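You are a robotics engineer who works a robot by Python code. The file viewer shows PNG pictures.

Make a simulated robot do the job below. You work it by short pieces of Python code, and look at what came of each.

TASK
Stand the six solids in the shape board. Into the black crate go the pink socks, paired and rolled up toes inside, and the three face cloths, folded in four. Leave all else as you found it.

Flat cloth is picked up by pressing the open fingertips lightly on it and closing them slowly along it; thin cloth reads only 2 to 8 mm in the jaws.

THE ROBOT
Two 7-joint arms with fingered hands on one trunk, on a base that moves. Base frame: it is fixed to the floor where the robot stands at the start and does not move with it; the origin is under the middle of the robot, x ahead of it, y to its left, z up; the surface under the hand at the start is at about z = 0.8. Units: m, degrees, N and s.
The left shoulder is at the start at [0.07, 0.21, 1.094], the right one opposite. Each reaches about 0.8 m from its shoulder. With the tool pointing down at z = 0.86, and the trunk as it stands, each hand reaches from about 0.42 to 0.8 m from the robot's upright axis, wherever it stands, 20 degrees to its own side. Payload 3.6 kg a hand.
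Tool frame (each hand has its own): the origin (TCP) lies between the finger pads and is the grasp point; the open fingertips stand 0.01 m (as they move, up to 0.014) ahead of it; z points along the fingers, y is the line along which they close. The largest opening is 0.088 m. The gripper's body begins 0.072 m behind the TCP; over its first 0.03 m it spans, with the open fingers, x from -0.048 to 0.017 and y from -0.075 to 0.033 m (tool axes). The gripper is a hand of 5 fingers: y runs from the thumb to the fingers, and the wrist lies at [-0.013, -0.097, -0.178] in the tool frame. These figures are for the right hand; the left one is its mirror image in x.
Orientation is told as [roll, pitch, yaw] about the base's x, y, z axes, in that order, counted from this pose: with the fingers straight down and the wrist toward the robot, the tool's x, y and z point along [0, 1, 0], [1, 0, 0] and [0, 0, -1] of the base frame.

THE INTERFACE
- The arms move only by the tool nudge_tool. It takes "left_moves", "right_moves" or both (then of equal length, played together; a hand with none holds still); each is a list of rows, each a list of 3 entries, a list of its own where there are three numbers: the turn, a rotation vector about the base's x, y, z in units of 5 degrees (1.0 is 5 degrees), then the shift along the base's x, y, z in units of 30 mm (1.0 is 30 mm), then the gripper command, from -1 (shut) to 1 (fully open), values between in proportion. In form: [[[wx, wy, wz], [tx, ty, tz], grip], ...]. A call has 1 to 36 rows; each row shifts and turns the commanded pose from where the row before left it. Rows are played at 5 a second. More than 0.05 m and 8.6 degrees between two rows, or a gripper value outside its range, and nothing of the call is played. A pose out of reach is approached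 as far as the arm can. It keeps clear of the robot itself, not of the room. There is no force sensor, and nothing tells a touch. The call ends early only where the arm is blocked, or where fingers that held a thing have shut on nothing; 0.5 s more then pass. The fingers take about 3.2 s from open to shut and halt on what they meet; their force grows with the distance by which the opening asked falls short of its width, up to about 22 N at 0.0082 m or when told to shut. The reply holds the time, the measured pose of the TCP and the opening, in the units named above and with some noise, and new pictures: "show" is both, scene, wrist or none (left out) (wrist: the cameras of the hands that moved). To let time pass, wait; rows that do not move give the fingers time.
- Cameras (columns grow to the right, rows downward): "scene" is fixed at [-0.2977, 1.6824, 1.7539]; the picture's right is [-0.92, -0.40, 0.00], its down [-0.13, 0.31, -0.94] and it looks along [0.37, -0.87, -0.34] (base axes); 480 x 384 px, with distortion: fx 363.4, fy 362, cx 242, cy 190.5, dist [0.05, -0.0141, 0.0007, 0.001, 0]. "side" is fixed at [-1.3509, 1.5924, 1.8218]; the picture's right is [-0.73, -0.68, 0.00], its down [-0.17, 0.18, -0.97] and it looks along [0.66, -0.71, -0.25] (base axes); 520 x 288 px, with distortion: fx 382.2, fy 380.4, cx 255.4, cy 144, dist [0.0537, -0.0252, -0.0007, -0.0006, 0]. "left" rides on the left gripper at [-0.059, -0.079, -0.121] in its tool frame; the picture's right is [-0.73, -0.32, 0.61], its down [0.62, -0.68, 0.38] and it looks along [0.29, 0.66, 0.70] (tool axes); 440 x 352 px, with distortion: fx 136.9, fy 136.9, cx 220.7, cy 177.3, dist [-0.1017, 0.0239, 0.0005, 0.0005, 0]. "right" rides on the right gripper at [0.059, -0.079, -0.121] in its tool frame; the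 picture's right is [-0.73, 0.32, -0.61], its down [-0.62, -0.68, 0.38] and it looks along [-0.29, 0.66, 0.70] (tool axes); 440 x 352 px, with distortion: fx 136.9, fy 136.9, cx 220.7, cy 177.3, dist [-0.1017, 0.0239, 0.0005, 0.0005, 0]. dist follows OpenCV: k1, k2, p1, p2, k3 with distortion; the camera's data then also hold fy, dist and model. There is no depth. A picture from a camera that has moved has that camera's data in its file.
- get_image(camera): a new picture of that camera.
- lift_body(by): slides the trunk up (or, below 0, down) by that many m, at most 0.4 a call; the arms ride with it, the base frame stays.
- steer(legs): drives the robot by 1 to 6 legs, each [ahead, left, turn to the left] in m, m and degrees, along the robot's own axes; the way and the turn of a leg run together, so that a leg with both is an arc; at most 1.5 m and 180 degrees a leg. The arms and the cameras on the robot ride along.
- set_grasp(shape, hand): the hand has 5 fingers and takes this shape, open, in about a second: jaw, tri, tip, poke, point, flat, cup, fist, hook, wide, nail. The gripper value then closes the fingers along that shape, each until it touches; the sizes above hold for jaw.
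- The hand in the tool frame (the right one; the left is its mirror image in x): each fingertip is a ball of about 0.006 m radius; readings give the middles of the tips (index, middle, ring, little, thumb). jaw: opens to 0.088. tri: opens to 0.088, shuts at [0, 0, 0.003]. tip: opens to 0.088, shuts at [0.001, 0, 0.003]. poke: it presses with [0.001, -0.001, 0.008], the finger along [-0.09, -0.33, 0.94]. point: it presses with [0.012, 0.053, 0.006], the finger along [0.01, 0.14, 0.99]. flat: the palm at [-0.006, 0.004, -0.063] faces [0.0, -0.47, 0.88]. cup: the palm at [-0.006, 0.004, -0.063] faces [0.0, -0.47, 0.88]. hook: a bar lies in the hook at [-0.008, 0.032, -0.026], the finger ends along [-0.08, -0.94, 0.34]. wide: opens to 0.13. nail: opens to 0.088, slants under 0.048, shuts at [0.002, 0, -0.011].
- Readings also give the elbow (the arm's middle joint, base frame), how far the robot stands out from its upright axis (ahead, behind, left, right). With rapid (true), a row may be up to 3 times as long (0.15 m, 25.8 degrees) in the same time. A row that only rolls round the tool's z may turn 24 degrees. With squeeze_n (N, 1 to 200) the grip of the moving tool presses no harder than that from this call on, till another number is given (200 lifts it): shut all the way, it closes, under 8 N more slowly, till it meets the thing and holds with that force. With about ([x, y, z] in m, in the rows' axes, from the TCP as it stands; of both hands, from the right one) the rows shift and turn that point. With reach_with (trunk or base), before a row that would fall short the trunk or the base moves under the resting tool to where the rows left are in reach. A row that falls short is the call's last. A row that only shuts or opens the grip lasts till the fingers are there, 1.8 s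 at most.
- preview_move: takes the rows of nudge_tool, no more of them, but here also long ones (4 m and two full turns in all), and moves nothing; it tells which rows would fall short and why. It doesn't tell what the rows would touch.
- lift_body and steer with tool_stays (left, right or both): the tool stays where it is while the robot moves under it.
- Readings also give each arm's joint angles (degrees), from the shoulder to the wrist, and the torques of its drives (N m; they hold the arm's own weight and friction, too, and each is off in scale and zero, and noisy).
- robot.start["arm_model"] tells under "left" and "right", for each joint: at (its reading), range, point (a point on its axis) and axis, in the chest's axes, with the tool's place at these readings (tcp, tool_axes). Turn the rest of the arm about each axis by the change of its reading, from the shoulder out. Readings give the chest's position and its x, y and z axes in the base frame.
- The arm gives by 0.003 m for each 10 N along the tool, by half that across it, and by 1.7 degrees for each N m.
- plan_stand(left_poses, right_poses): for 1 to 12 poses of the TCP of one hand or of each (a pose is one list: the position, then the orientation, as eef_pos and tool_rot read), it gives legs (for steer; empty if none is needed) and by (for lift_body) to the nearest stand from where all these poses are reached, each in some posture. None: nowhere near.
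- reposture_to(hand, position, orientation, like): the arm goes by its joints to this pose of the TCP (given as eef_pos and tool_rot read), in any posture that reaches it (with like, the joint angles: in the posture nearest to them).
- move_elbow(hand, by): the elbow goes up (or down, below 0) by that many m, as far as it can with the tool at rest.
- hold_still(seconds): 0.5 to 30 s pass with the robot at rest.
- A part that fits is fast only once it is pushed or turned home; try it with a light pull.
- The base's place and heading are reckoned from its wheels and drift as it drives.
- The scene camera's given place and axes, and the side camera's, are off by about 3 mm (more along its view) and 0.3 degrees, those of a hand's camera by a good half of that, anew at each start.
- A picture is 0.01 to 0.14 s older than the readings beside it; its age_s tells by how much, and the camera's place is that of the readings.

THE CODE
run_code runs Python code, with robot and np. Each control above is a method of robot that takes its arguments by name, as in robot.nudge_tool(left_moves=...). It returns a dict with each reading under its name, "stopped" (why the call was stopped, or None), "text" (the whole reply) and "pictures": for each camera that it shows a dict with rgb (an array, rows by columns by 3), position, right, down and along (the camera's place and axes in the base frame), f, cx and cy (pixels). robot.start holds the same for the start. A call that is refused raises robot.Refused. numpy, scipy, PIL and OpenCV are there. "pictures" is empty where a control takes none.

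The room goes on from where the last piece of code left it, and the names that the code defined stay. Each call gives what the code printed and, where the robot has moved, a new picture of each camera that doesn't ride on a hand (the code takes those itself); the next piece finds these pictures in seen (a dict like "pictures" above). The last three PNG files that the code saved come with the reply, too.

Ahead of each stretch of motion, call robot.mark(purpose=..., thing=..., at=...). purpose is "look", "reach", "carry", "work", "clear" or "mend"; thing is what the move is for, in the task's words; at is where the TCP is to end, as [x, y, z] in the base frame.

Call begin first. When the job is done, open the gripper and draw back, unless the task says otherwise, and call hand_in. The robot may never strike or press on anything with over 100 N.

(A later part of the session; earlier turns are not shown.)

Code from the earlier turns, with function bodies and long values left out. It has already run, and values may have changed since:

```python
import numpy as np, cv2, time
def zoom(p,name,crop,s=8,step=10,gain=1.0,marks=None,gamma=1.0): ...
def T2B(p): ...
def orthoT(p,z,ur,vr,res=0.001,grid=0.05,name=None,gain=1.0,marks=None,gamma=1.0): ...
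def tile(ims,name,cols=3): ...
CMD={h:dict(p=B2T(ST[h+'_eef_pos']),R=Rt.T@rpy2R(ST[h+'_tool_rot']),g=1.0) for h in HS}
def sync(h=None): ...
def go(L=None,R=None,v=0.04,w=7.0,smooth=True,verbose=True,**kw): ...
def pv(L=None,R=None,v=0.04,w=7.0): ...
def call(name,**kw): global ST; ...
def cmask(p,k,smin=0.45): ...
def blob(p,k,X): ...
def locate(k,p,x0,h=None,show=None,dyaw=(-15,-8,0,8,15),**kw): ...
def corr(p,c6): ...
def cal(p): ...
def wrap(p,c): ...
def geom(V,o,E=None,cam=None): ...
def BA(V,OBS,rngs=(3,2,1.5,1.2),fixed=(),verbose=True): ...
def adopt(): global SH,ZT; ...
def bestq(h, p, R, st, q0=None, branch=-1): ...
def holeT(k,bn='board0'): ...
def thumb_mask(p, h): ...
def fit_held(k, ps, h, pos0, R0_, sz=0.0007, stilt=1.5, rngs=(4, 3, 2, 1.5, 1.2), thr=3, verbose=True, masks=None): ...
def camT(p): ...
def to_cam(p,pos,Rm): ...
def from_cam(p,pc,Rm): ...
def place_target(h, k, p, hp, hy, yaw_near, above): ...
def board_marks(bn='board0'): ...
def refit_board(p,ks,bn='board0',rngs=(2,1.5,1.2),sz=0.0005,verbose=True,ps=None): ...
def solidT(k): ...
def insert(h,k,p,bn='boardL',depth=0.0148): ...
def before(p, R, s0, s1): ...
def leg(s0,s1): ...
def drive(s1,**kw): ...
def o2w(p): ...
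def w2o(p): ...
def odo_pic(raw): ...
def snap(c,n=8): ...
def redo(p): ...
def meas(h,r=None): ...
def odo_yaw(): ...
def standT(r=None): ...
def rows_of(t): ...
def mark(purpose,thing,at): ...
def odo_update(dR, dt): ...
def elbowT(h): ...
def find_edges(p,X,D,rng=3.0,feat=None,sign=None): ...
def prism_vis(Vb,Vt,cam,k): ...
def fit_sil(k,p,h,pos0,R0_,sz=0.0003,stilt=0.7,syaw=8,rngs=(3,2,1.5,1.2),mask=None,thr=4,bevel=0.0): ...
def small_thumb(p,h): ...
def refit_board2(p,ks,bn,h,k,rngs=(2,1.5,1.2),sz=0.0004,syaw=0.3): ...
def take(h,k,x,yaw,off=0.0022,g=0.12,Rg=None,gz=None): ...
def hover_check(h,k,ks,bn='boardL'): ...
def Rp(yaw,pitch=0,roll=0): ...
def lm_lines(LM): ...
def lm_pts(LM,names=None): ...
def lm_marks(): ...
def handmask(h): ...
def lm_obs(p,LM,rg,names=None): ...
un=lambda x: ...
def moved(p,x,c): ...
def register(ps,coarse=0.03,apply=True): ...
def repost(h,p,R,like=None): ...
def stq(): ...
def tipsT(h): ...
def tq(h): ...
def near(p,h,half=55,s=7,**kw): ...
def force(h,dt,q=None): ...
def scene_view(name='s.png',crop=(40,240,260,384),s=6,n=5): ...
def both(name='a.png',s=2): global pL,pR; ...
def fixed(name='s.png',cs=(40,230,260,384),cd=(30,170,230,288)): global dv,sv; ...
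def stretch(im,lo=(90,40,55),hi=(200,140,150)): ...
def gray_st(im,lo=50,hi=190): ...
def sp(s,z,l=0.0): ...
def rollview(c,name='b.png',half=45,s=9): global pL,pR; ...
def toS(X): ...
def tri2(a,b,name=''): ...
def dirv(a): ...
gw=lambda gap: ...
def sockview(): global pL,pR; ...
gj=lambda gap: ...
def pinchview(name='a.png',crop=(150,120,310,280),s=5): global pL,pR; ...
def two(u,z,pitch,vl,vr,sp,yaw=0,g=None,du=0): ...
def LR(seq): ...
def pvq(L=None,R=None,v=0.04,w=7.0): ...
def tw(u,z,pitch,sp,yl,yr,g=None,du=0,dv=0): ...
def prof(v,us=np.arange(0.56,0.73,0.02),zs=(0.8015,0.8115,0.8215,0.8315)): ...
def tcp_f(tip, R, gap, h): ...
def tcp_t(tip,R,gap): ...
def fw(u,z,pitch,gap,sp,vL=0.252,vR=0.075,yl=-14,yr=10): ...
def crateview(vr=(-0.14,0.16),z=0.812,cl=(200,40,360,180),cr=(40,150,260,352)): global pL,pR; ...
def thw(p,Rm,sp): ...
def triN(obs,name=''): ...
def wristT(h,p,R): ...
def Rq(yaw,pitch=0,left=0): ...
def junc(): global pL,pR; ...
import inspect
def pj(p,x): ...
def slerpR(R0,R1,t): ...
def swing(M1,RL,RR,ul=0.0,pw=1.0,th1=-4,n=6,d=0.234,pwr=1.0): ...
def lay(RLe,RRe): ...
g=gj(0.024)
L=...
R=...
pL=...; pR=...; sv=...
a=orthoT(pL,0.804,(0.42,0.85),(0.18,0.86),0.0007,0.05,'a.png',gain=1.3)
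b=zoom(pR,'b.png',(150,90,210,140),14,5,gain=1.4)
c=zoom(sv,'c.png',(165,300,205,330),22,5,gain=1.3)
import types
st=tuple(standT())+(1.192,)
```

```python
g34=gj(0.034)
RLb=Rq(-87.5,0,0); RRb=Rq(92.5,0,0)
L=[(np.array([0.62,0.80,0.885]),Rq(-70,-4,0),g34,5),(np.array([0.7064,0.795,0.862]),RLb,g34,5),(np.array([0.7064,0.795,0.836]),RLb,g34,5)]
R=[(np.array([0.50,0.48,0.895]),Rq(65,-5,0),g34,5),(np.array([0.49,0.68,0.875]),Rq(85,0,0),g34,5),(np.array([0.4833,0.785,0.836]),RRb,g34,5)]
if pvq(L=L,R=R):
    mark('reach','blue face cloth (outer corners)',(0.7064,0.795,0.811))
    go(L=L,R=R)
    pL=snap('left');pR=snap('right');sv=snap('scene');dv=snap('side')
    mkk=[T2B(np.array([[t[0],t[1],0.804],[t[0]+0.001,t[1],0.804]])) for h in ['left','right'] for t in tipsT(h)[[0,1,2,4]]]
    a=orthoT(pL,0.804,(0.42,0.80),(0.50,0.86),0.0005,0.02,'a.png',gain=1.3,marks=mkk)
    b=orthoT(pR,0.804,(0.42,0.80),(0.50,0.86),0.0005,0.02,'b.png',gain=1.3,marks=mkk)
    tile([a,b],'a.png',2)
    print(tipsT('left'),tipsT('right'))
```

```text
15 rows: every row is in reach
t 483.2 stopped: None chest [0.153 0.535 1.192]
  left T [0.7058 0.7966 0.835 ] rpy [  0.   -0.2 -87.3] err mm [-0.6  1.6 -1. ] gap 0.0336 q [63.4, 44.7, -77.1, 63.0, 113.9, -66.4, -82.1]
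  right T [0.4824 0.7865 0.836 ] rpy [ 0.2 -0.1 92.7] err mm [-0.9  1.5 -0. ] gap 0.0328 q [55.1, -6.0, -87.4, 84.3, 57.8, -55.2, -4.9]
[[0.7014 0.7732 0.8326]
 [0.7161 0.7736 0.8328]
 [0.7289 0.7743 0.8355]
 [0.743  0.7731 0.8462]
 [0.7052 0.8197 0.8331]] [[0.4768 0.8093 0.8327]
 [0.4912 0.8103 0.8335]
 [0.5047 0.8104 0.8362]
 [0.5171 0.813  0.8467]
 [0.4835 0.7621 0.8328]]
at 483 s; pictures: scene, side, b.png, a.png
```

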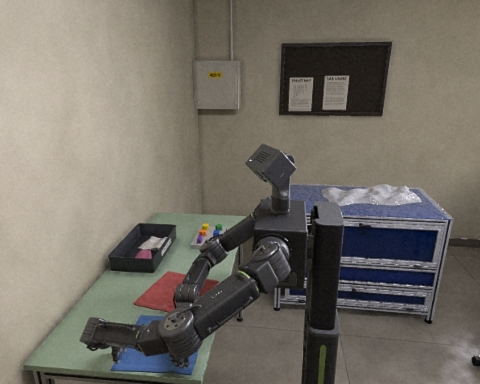

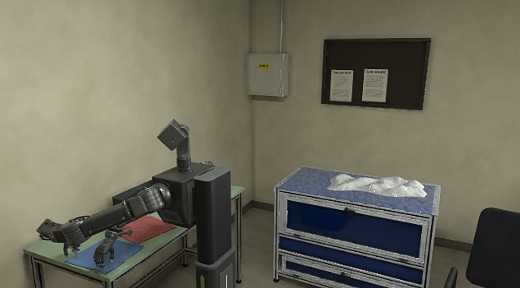

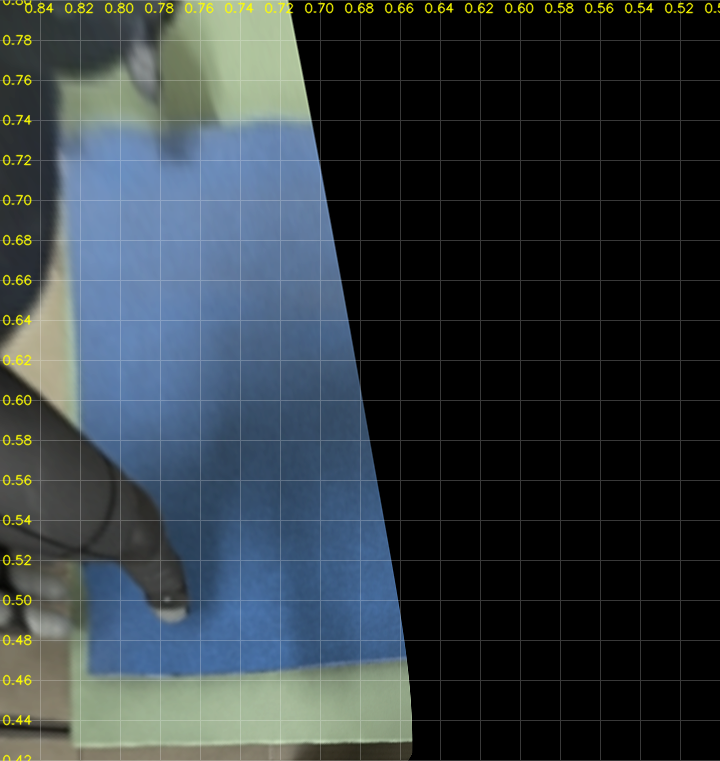

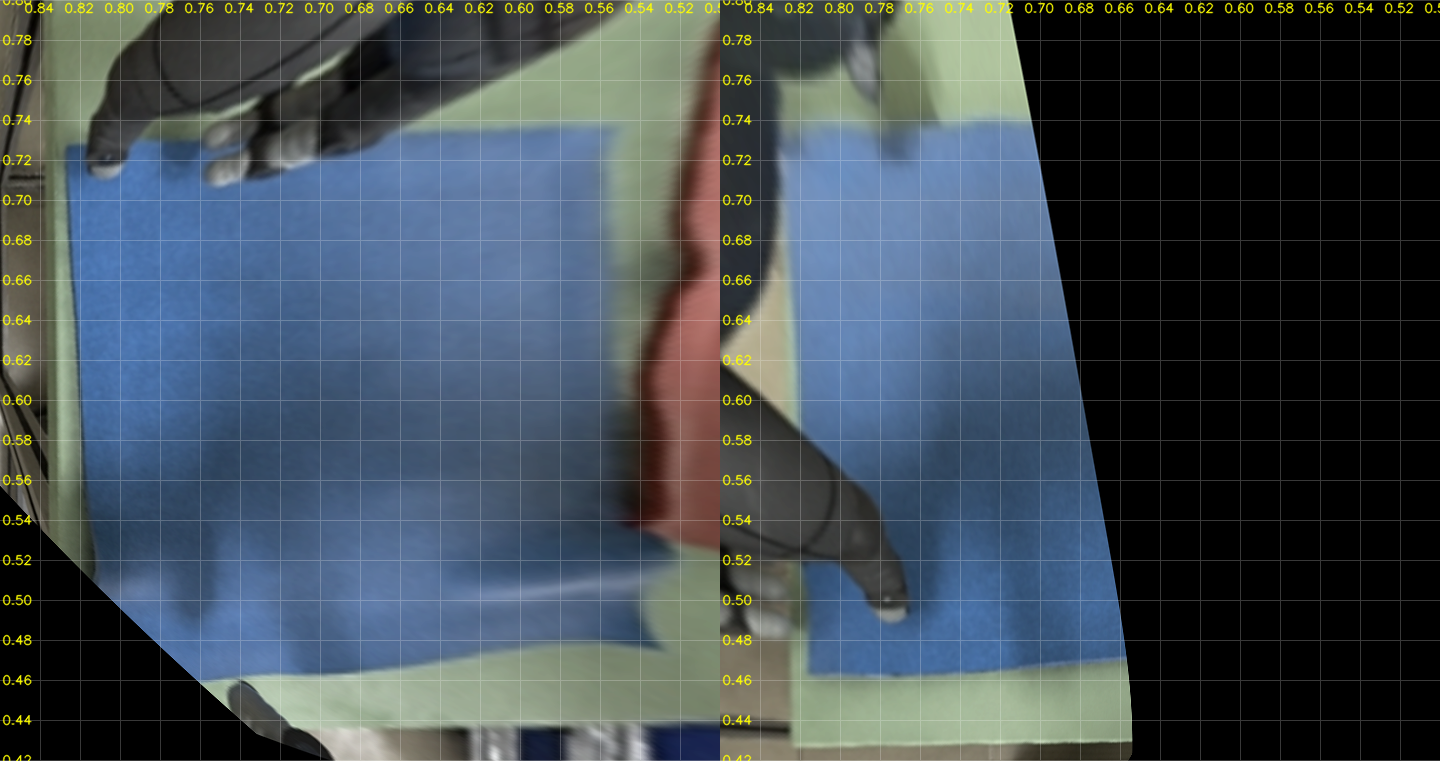

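```python
pl=np.array([0.7040,0.7930,0.8106]); pr=np.array([0.4845,0.7825,0.8106])
nb=np.array([-0.043,0.999,0])
t0={h:tq(h) for h in ['left','right']}
go(L=[(pl+[0,0,0.006],None,g34,1),(pl,None,g34,2)],R=[(pr+[0,0,0.006],None,g34,1),(pr,None,g34,2)],smooth=False)
for h in ['left','right']: print(h,force(h,tq(h)-t0[h]),tipsT(h)[:,2].round(4))
```

```text
t 484.2 stopped: None chest [0.152 0.535 1.193]
  left T [0.7039 0.7935 0.8124] rpy [  0.2  -0.2 -87.3] err mm [-0.1  0.5  1.8] gap 0.034 q [62.2, 43.0, -79.0, 60.1, 115.4, -64.2, -85.0]
  right T [0.4832 0.784  0.8126] rpy [ 0.1 -0.1 92.7] err mm [-1.3  1.5  2. ] gap 0.0332 q [53.0, -5.9, -88.6, 81.3, 57.3, -52.5, -7.4]
left [-0.1  0.3  4.4] [0.81   0.8102 0.813  0.8237 0.8102]
right [ 1.4 -1.4  6.6] [0.8091 0.8101 0.8128 0.8234 0.8102]
at 484 s; pictures: scene, side
```

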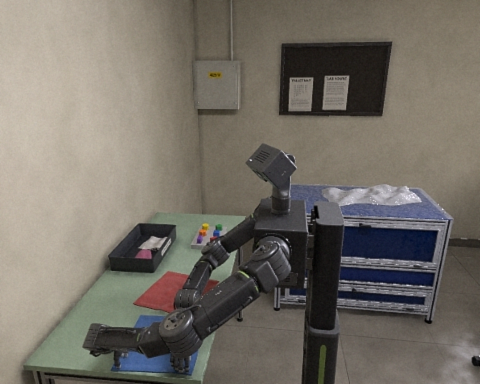

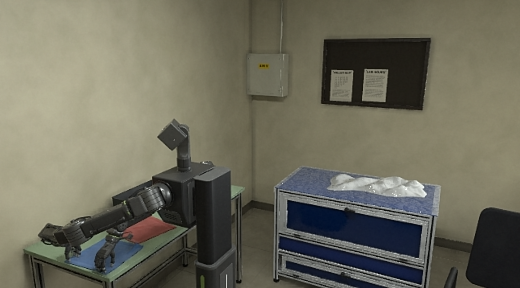

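```python
dl=-0.014*nb+np.array([0,0,0.0005])
go(L=[(pl+dl,None,-1,9),(None,None,-1,2)],R=[(pr+dl,None,-1,9),(None,None,-1,2)],smooth=False)
pL=snap('left',4);pR=snap('right',4)
a=zoom(pL,'a.png',(150,130,310,290),5,20,gain=1.4)
b=zoom(pR,'b.png',(130,130,290,290),5,20,gain=1.4)
tile([a,b],'a.png',2)
```

```text
t 486.9 stopped: None chest [0.152 0.535 1.193]
  left T [0.705  0.7796 0.8125] rpy [  0.1  -0.3 -87.3] err mm [0.4 0.6 1.4] gap 0.0072 q [62.2, 42.1, -79.1, 61.2, 114.5, -63.2, -83.0]
  right T [0.4842 0.7696 0.8124] rpy [ 0.2 -0.1 92.7] err mm [-0.9  1.   1.3] gap 0.01 q [52.9, -3.1, -88.5, 84.5, 57.2, -52.8, -7.1]
at 487 s; pictures: scene, side, b.png, a.png
```

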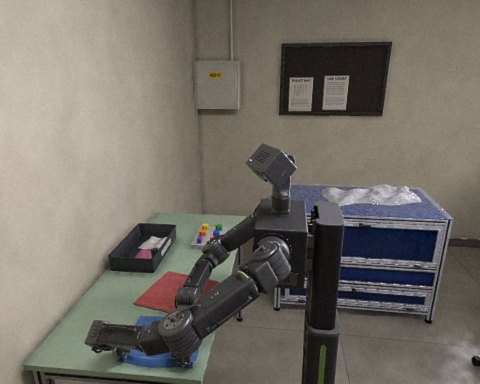

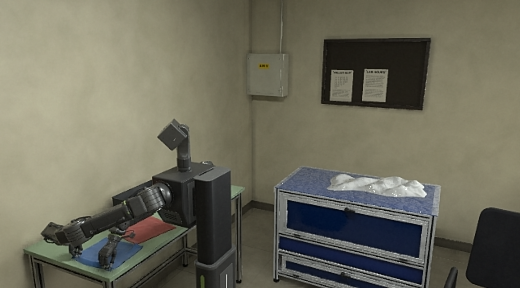

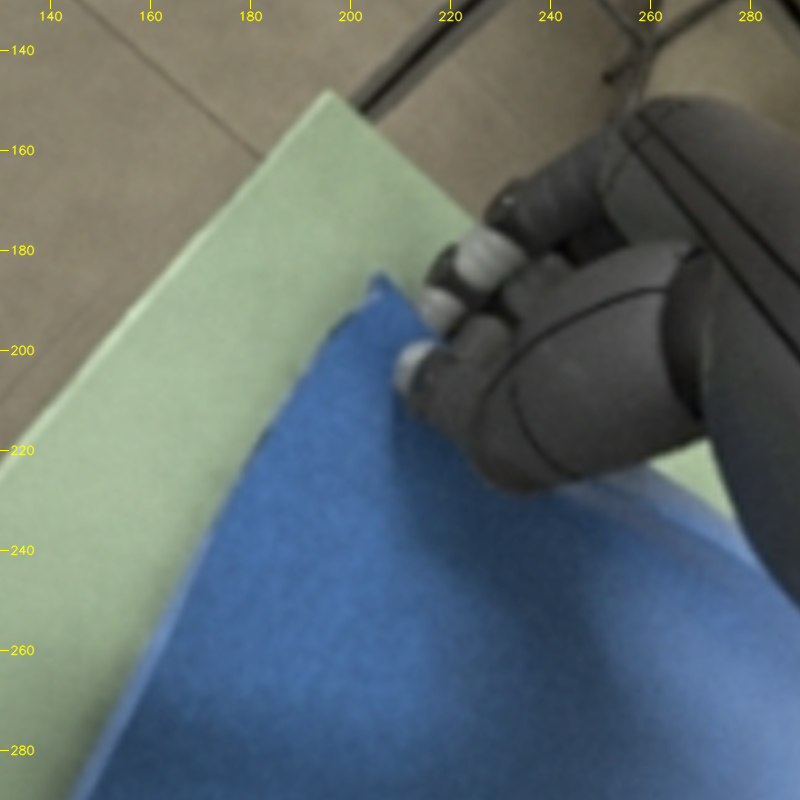

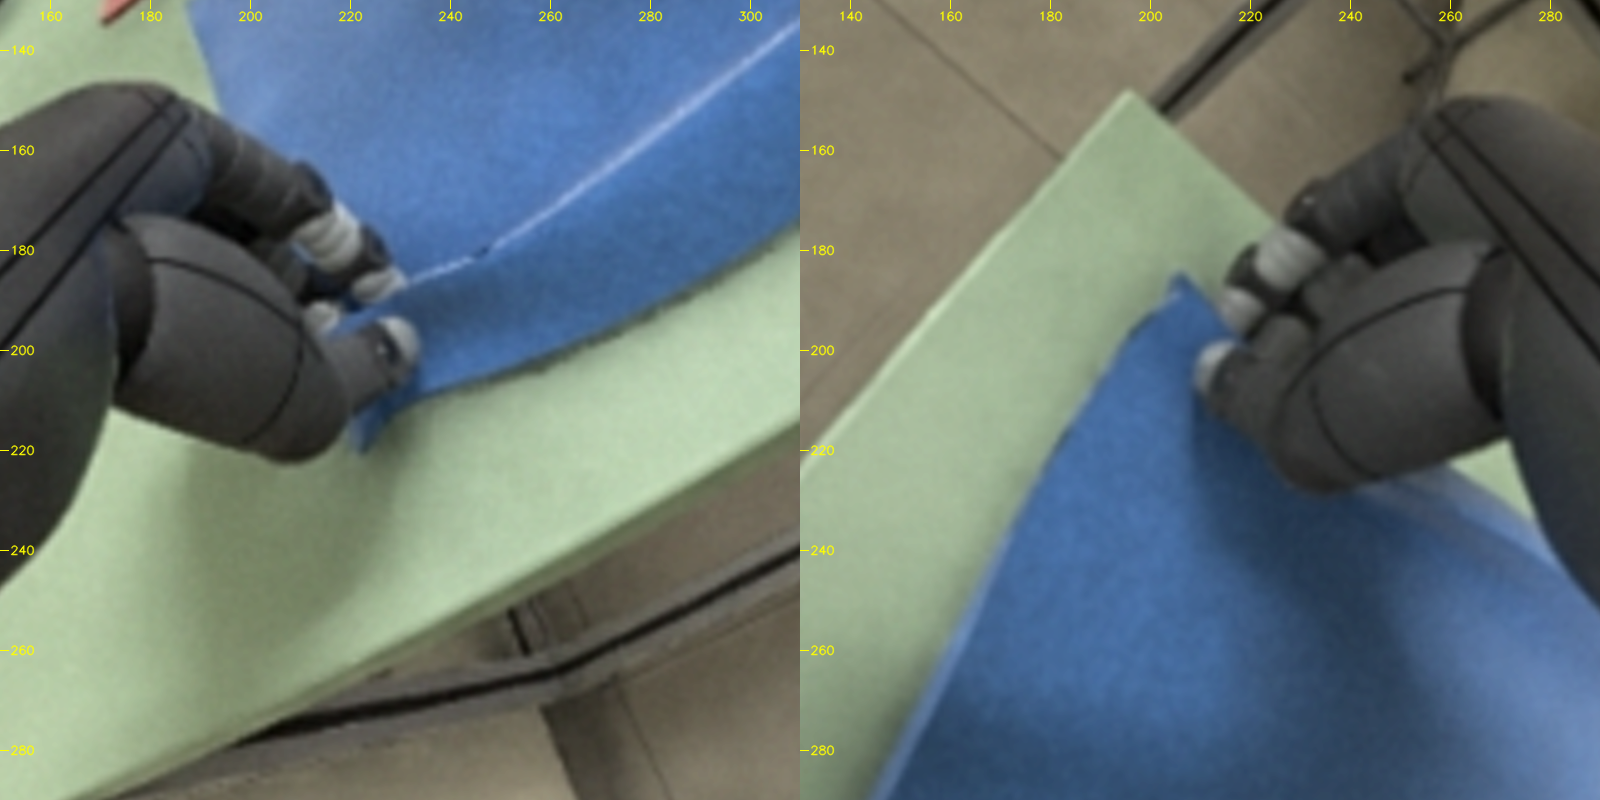

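```python
def arc(p0,n,D,H,z1,N=6,rows=2):
    out=[]
    for i in range(1,N+1):
        a=np.pi*i/N
        s=D*(1-np.cos(a))/2*0.55+0.45*D*i/N
        out.append((p0+n*s+np.array([0,0,H*np.sin(a)+(z1-p0[2])*i/N]),None,None,rows))
    return out
p0l=np.array([0.7055,0.7792,0.8125]); p0r=np.array([0.4842,0.7688,0.8125])
L=arc(p0l,-nb,0.157,0.056,0.826); R=arc(p0r,-nb,0.157,0.056,0.826)
print([x[0].round(3) for x in L])
if pvq(L=L,R=R):
    mark('work','blue face cloth (first fold)',L[-1][0])
    go(L=L,R=R)
    pL=snap('left');pR=snap('right');sv=snap('scene');dv=snap('side')
    a=zoom(pL,'a.png',(160,60,440,340),3,20,gain=1.4)
    b=zoom(pR,'b.png',(100,100,380,352),3,20,gain=1.4)
    tile([a,b],'a.png',2)
    c=orthoT(sv,0.807,(0.42,0.85),(0.40,0.86),0.0006,0.05,'c.png',gain=1.3)
    d=orthoT(pL,0.806,(0.42,0.80),(0.48,0.80),0.0005,0.02,'b.png',gain=1.3)
```

```text
[array([0.706, 0.762, 0.843]), array([0.707, 0.734, 0.865]), array([0.709, 0.701, 0.875]), array([0.71 , 0.667, 0.87 ]), array([0.711, 0.64 , 0.852]), array([0.712, 0.622, 0.826])]
12 rows: every row is in reach
t 490.2 stopped: None chest [0.153 0.534 1.193]
  left T [0.7127 0.6229 0.8256] rpy [  0.   -0.1 -87.4] err mm [ 0.4  0.6 -0.4] gap 0.0064 q [65.4, 27.7, -82.6, 65.4, 105.1, -55.6, -62.9]
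  right T [0.4901 0.6124 0.8264] rpy [ 0.2 -0.1 92.8] err mm [-0.9  0.5  0.4] gap 0.01 q [53.1, 25.9, -86.0, 111.0, 61.4, -53.4, -11.2]
at 490 s; pictures: scene, side, a.png, c.png, b.png
```

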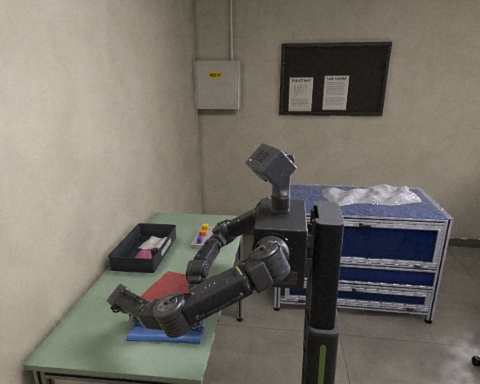

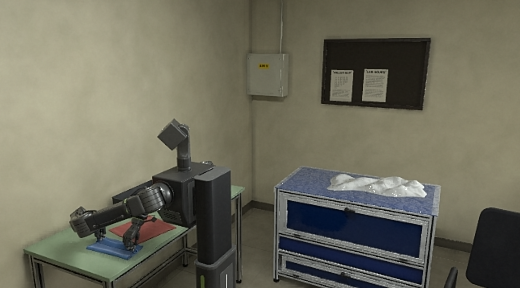

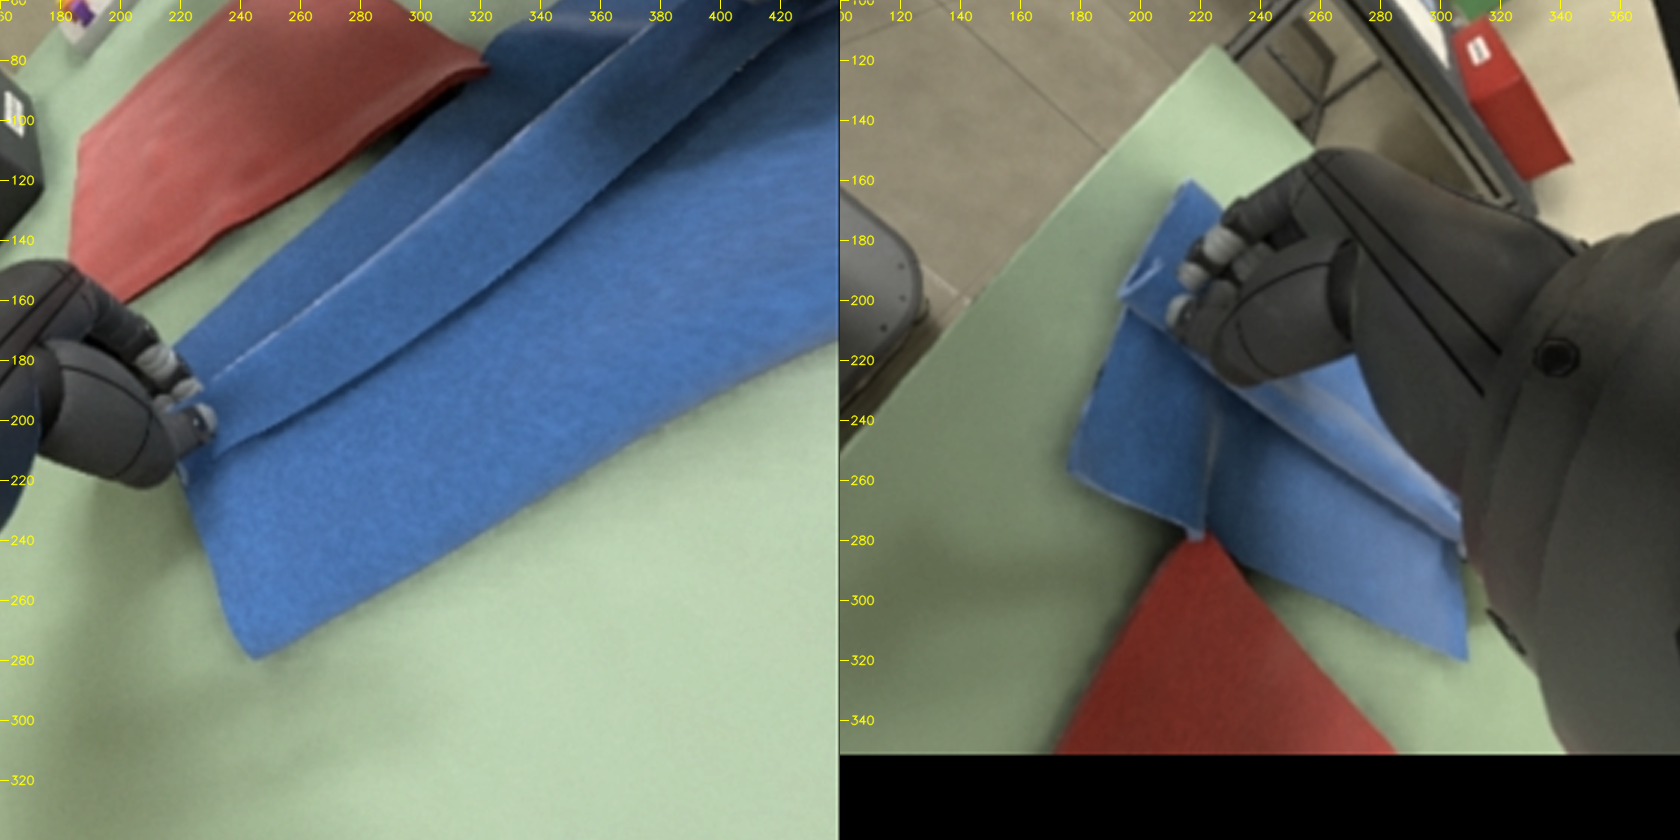

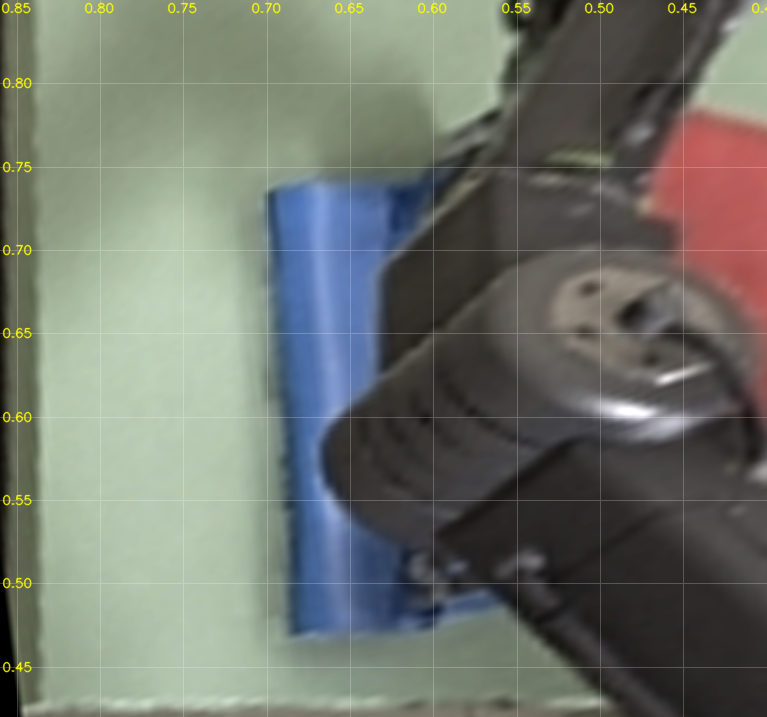

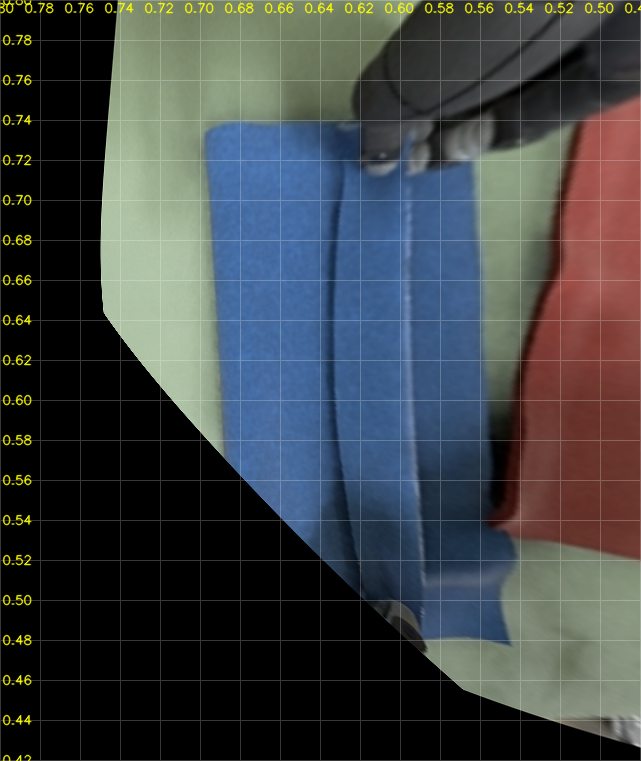

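```python
pl=CMD['left']['p'].copy(); pr=CMD['right']['p'].copy()
g=gj(0.04)
seq=[(np.array([0,0,0.0]),gj(0.02),1),(np.array([0,0,0.004]),g,3),(-0.02*nb+[0,0,0.010],g,2),(-0.05*nb+[0,0,0.03],g,2)]
mark('clear','blue face cloth',pl+seq[-1][0])
go(L=[(pl+d,None,gg,n) for d,gg,n in seq],R=[(pr+d,None,gg,n) for d,gg,n in seq],smooth=False)
pL=snap('left');pR=snap('right');sv=snap('scene');dv=snap('side')
a=zoom(pL,'a.png',(160,60,440,340),3,20,gain=1.4)
b=zoom(pR,'b.png',(100,100,380,352),3,20,gain=1.4)
tile([a,b],'a.png',2)
c=orthoT(sv,0.807,(0.42,0.85),(0.40,0.86),0.0006,0.05,'c.png',gain=1.3)
d=orthoT(pL,0.806,(0.42,0.80),(0.48,0.80),0.0005,0.02,'b.png',gain=1.3)
e=orthoT(pR,0.806,(0.42,0.80),(0.48,0.80),0.0005,0.02,'b.png',gain=1.3)
tile([d,e],'b.png',2)
```

```text
t 493.8 stopped: None chest [0.153 0.533 1.193]
  left T [0.7145 0.5731 0.8556] rpy [  0.1  -0.1 -87.3] err mm [ 0.1  0.7 -0.4] gap 0.038 q [69.5, 22.9, -84.5, 66.5, 103.7, -55.1, -55.2]
  right T [0.4926 0.5623 0.8565] rpy [ 0.2 -0.1 92.7] err mm [-0.5  0.3  0.5] gap 0.0392 q [55.5, 35.6, -83.5, 119.0, 67.2, -54.8, -13.9]
at 494 s; pictures: scene, side, a.png, c.png, b.png
```

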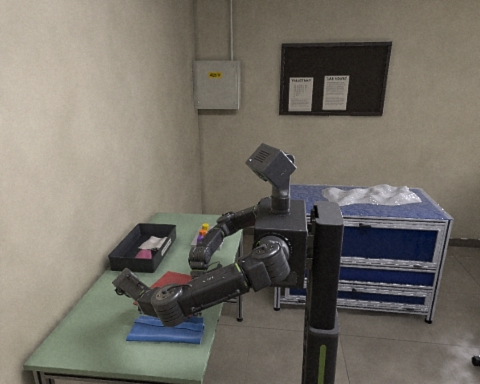

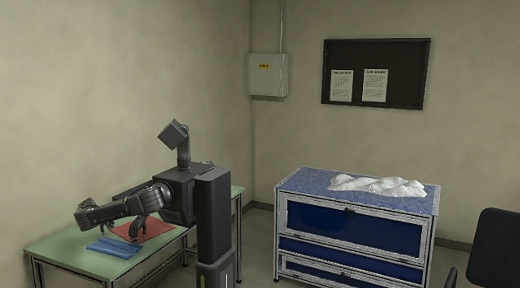

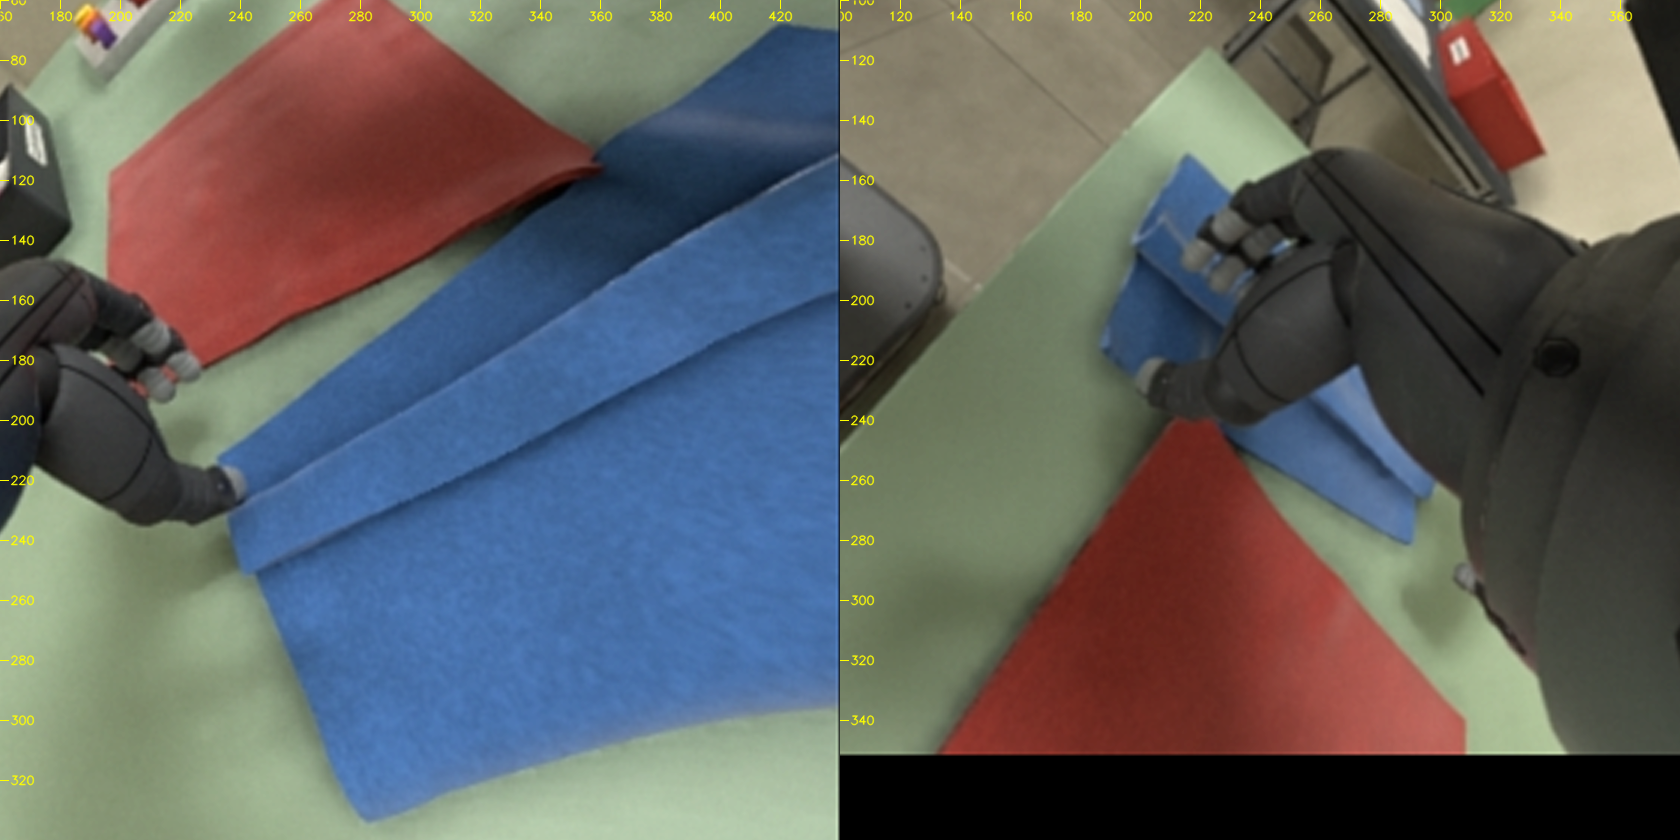

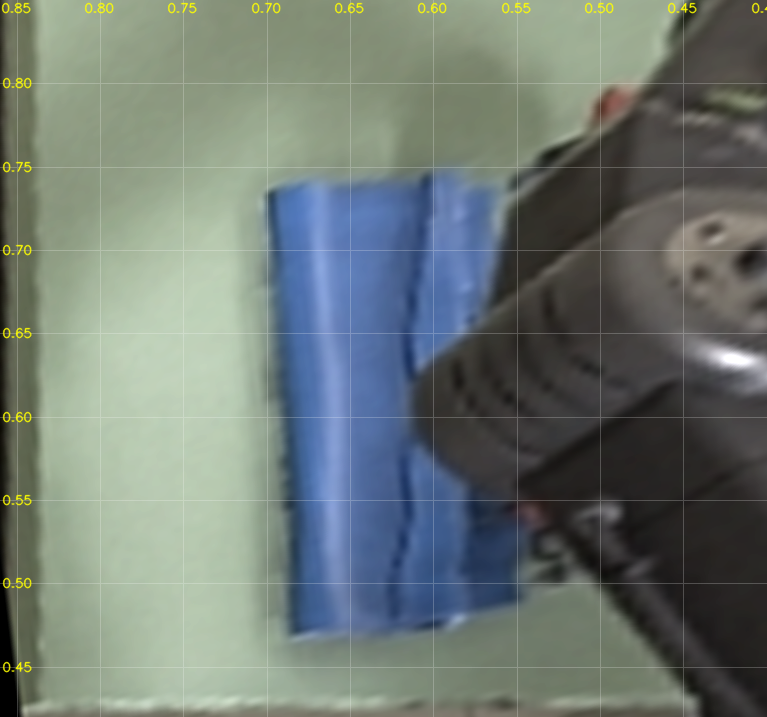

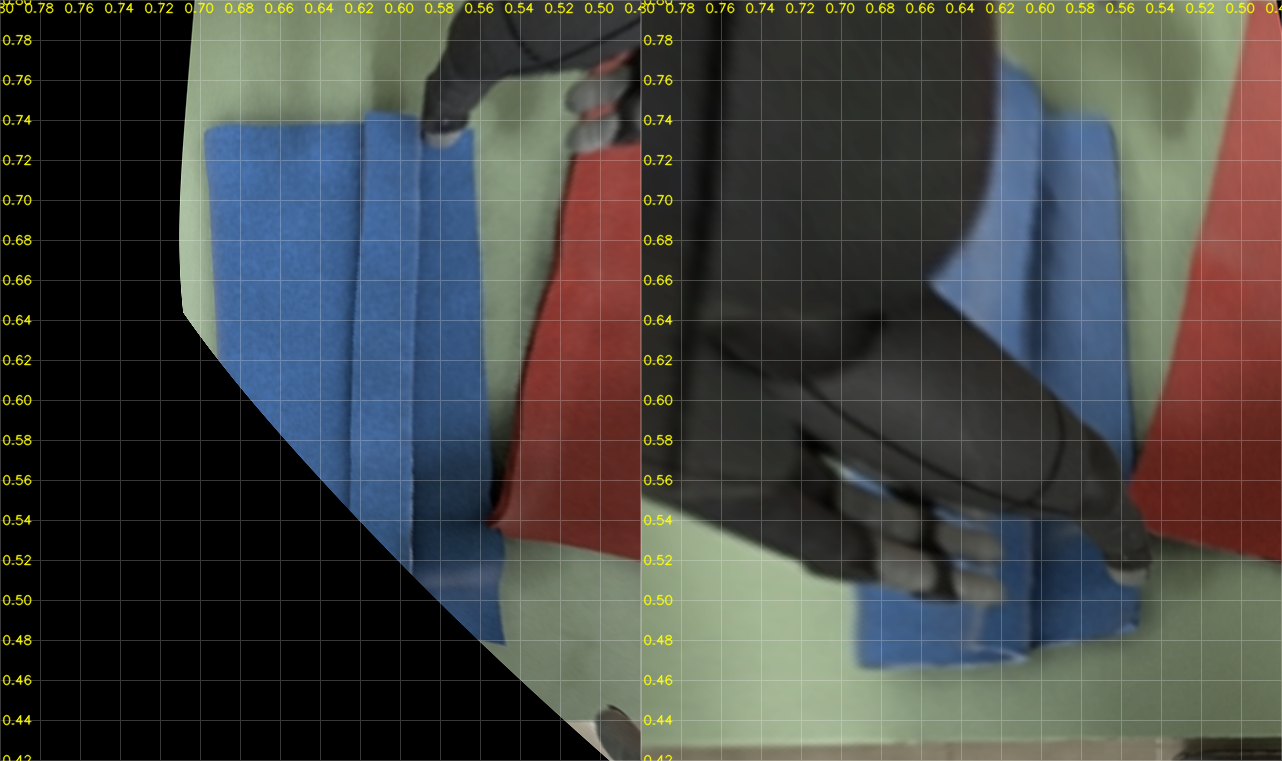

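```python
a=zoom(pL,'a.png',(220,195,290,265),11,5,gain=1.5)
b=zoom(pR,'b.png',(180,145,240,225),10,5,gain=1.5)
c=zoom(pR,'c.png',(255,225,315,290),12,5,gain=1.5)
tile([a,b],'a.png',2)
d=zoom(sv,'d.png',(120,305,210,350),12,5,gain=1.4)
e=zoom(dv,'e.png',(80,230,145,265),16,5,gain=1.4)
tile([d,e],'d.png',1)
```

```text
at 494 s; pictures: a.png, e.png, d.png
```

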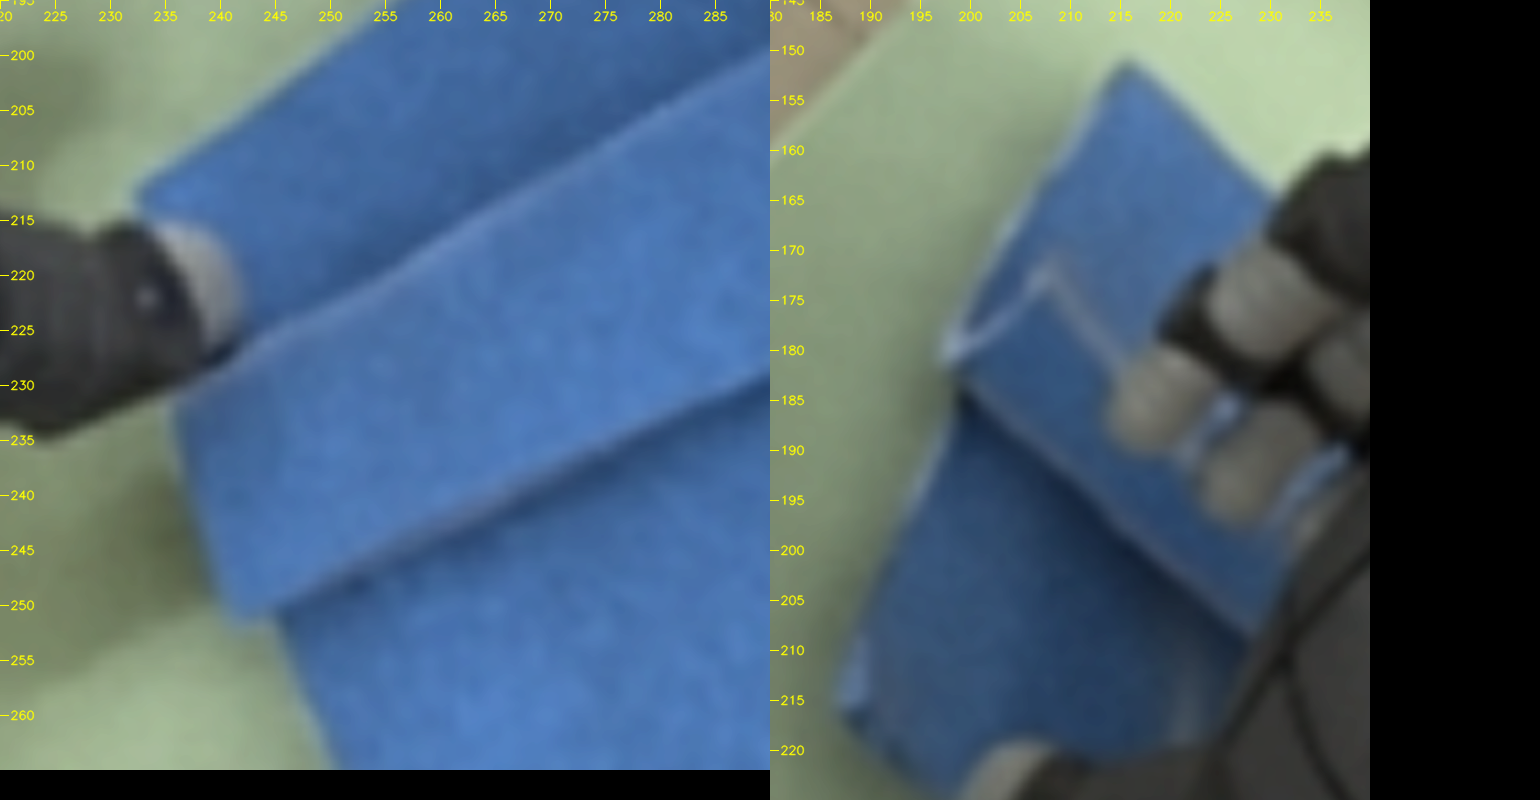

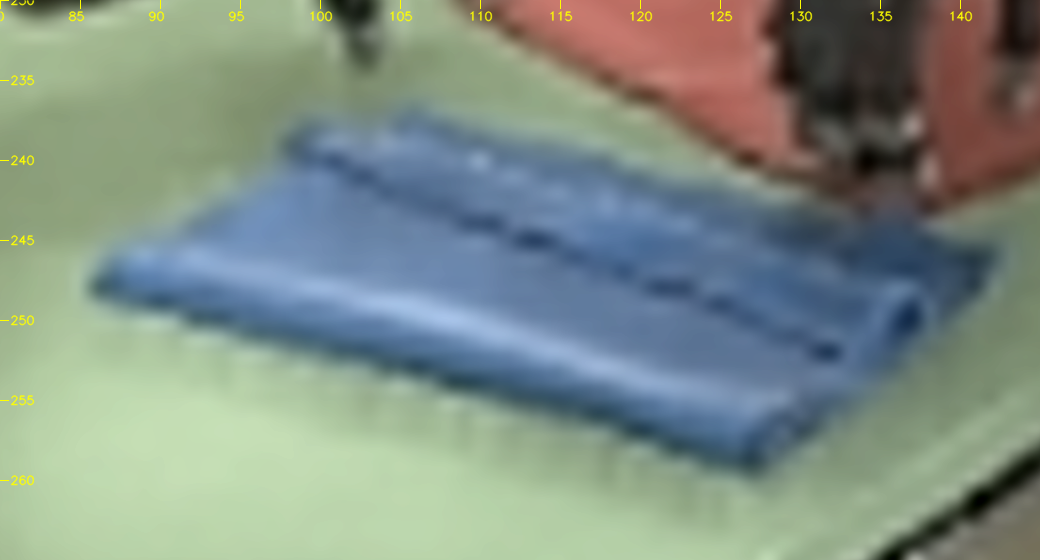

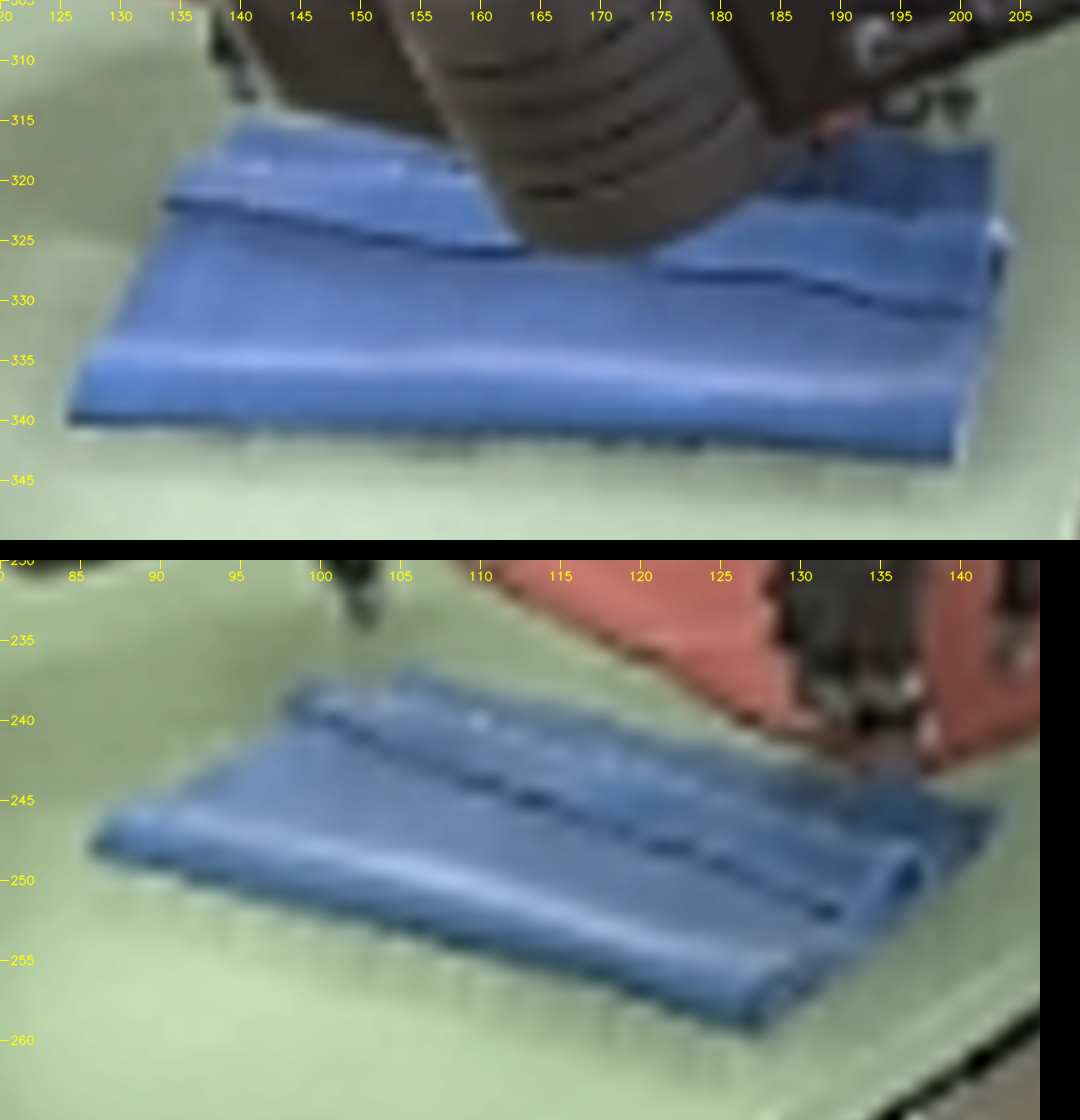

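```python
triN([(pL,(241,251.5)),(sv,(133.5,321.6)),(dv,(97.7,239.3))],'rim far')
triN([(pR,(208,172.5)),(sv,(201.3,331)),(dv,(132.5,252))],'rim near')
triN([(pR,(197.5,180.5)),(sv,(203.5,324)),(dv,(137.3,248.2))],'fold near')
triN([(pR,(215.5,151)),(sv,(200,342.5)),(dv,(127,258.5))],'crease near')
triN([(pL,(282,333.5)),(sv,(125.8,339.5)),(dv,(86,247.5))],'crease far')
triN([(pR,(187,216)),(sv,(202.6,317.2)),(dv,(142,245.7))],'P')
```

```text
rim far [0.7376 0.6187 0.8194] [[-0.7, -0.6], [0.3, 0.3], [-0.2, -0.1]]
rim near [0.4768 0.6306 0.8146] [[1.3, -0.6], [-0.6, -0.2], [0.7, 0.4]]
fold near [0.4724 0.6008 0.8212] [[3.6, 0.3], [0.2, -0.2], [0.8, 0.5]]
crease near [0.4659 0.6839 0.8115] [[0.3, 0.2], [0.3, -0.2], [-0.1, 0.1]]
crease far [0.7332 0.697  0.8096] [[-1.1, 0.4], [0.5, -0.4], [-0.2, 0.3]]
P [0.4881 0.5528 0.81  ] [[2.4, 0.1], [0.0, 0.3], [0.6, 0.0]]
at 494 s; pictures: none, as the robot has not moved
```

```python
RLs=Rq(-87.5,-4,0); RRs=Rq(92.5,4,0)
al=np.array([0.697,0.656,0.8118]); ar=np.array([0.503,0.663,0.8118])
g0=0.012
pl=tcp_t(al,RLs,g0); pr=tcp_f(ar,RRs,g0,'right')
print(pl,pr)
L=[(pl+[0.003,-0.02,0.036],RLs,gj(g0),4),(pl+[0,0,0.012],RLs,gj(g0),2),(pl,RLs,gj(g0),2)]
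R=[(pr+[0,-0.02,0.036],RRs,gj(g0),4),(pr+[0,0,0.012],RRs,gj(g0),2),(pr,RRs,gj(g0),2)]
t0={h:tq(h) for h in ['left','right']}
if pvq(L=L,R=R):
    mark('work','blue face cloth (smooth out its hem)',pl)
    go(L=L,R=R,smooth=False)
    for h in ['left','right']: print(h,force(h,tq(h)-t0[h]),tipsT(h).round(4))
    pL=snap('left',4);pR=snap('right',4)
    a=zoom(pL,'a.png',(150,110,350,290),4,20,gain=1.4)
    b=zoom(pR,'b.png',(130,130,330,310),4,20,gain=1.4)
    tile([a,b],'a.png',2)
```

```text
[0.6975 0.6437 0.8147] [0.5015 0.6507 0.8162]
8 rows: every row is in reach
t 495.9 stopped: None chest [0.152 0.534 1.193]
  left T [0.6978 0.6448 0.8156] rpy [  0.1  -4.3 -87.7] err mm [0.2 1.1 0.9] gap 0.0108 q [62.1, 32.9, -81.0, 68.8, 109.6, -53.8, -68.8]
  right T [0.5005 0.651  0.8169] rpy [-0.2  4.  92.7] err mm [-1.1  0.3  0.7] gap 0.0112 q [55.3, 16.2, -88.0, 102.3, 60.1, -56.7, -8.5]
left [ 0.2 -0.2  4.5] [[0.6933 0.6337 0.813 ]
 [0.7071 0.6343 0.8129]
 [0.7211 0.6342 0.8165]
 [0.7338 0.6327 0.8269]
 [0.6969 0.6546 0.8138]]
right [0.1 0.7 0.6] [[0.4953 0.6618 0.8141]
 [0.5089 0.6632 0.8132]
 [0.523  0.6652 0.8157]
 [0.5357 0.6681 0.8264]
 [0.5011 0.6386 0.8157]]
at 496 s; pictures: scene, side, b.png, a.png
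```

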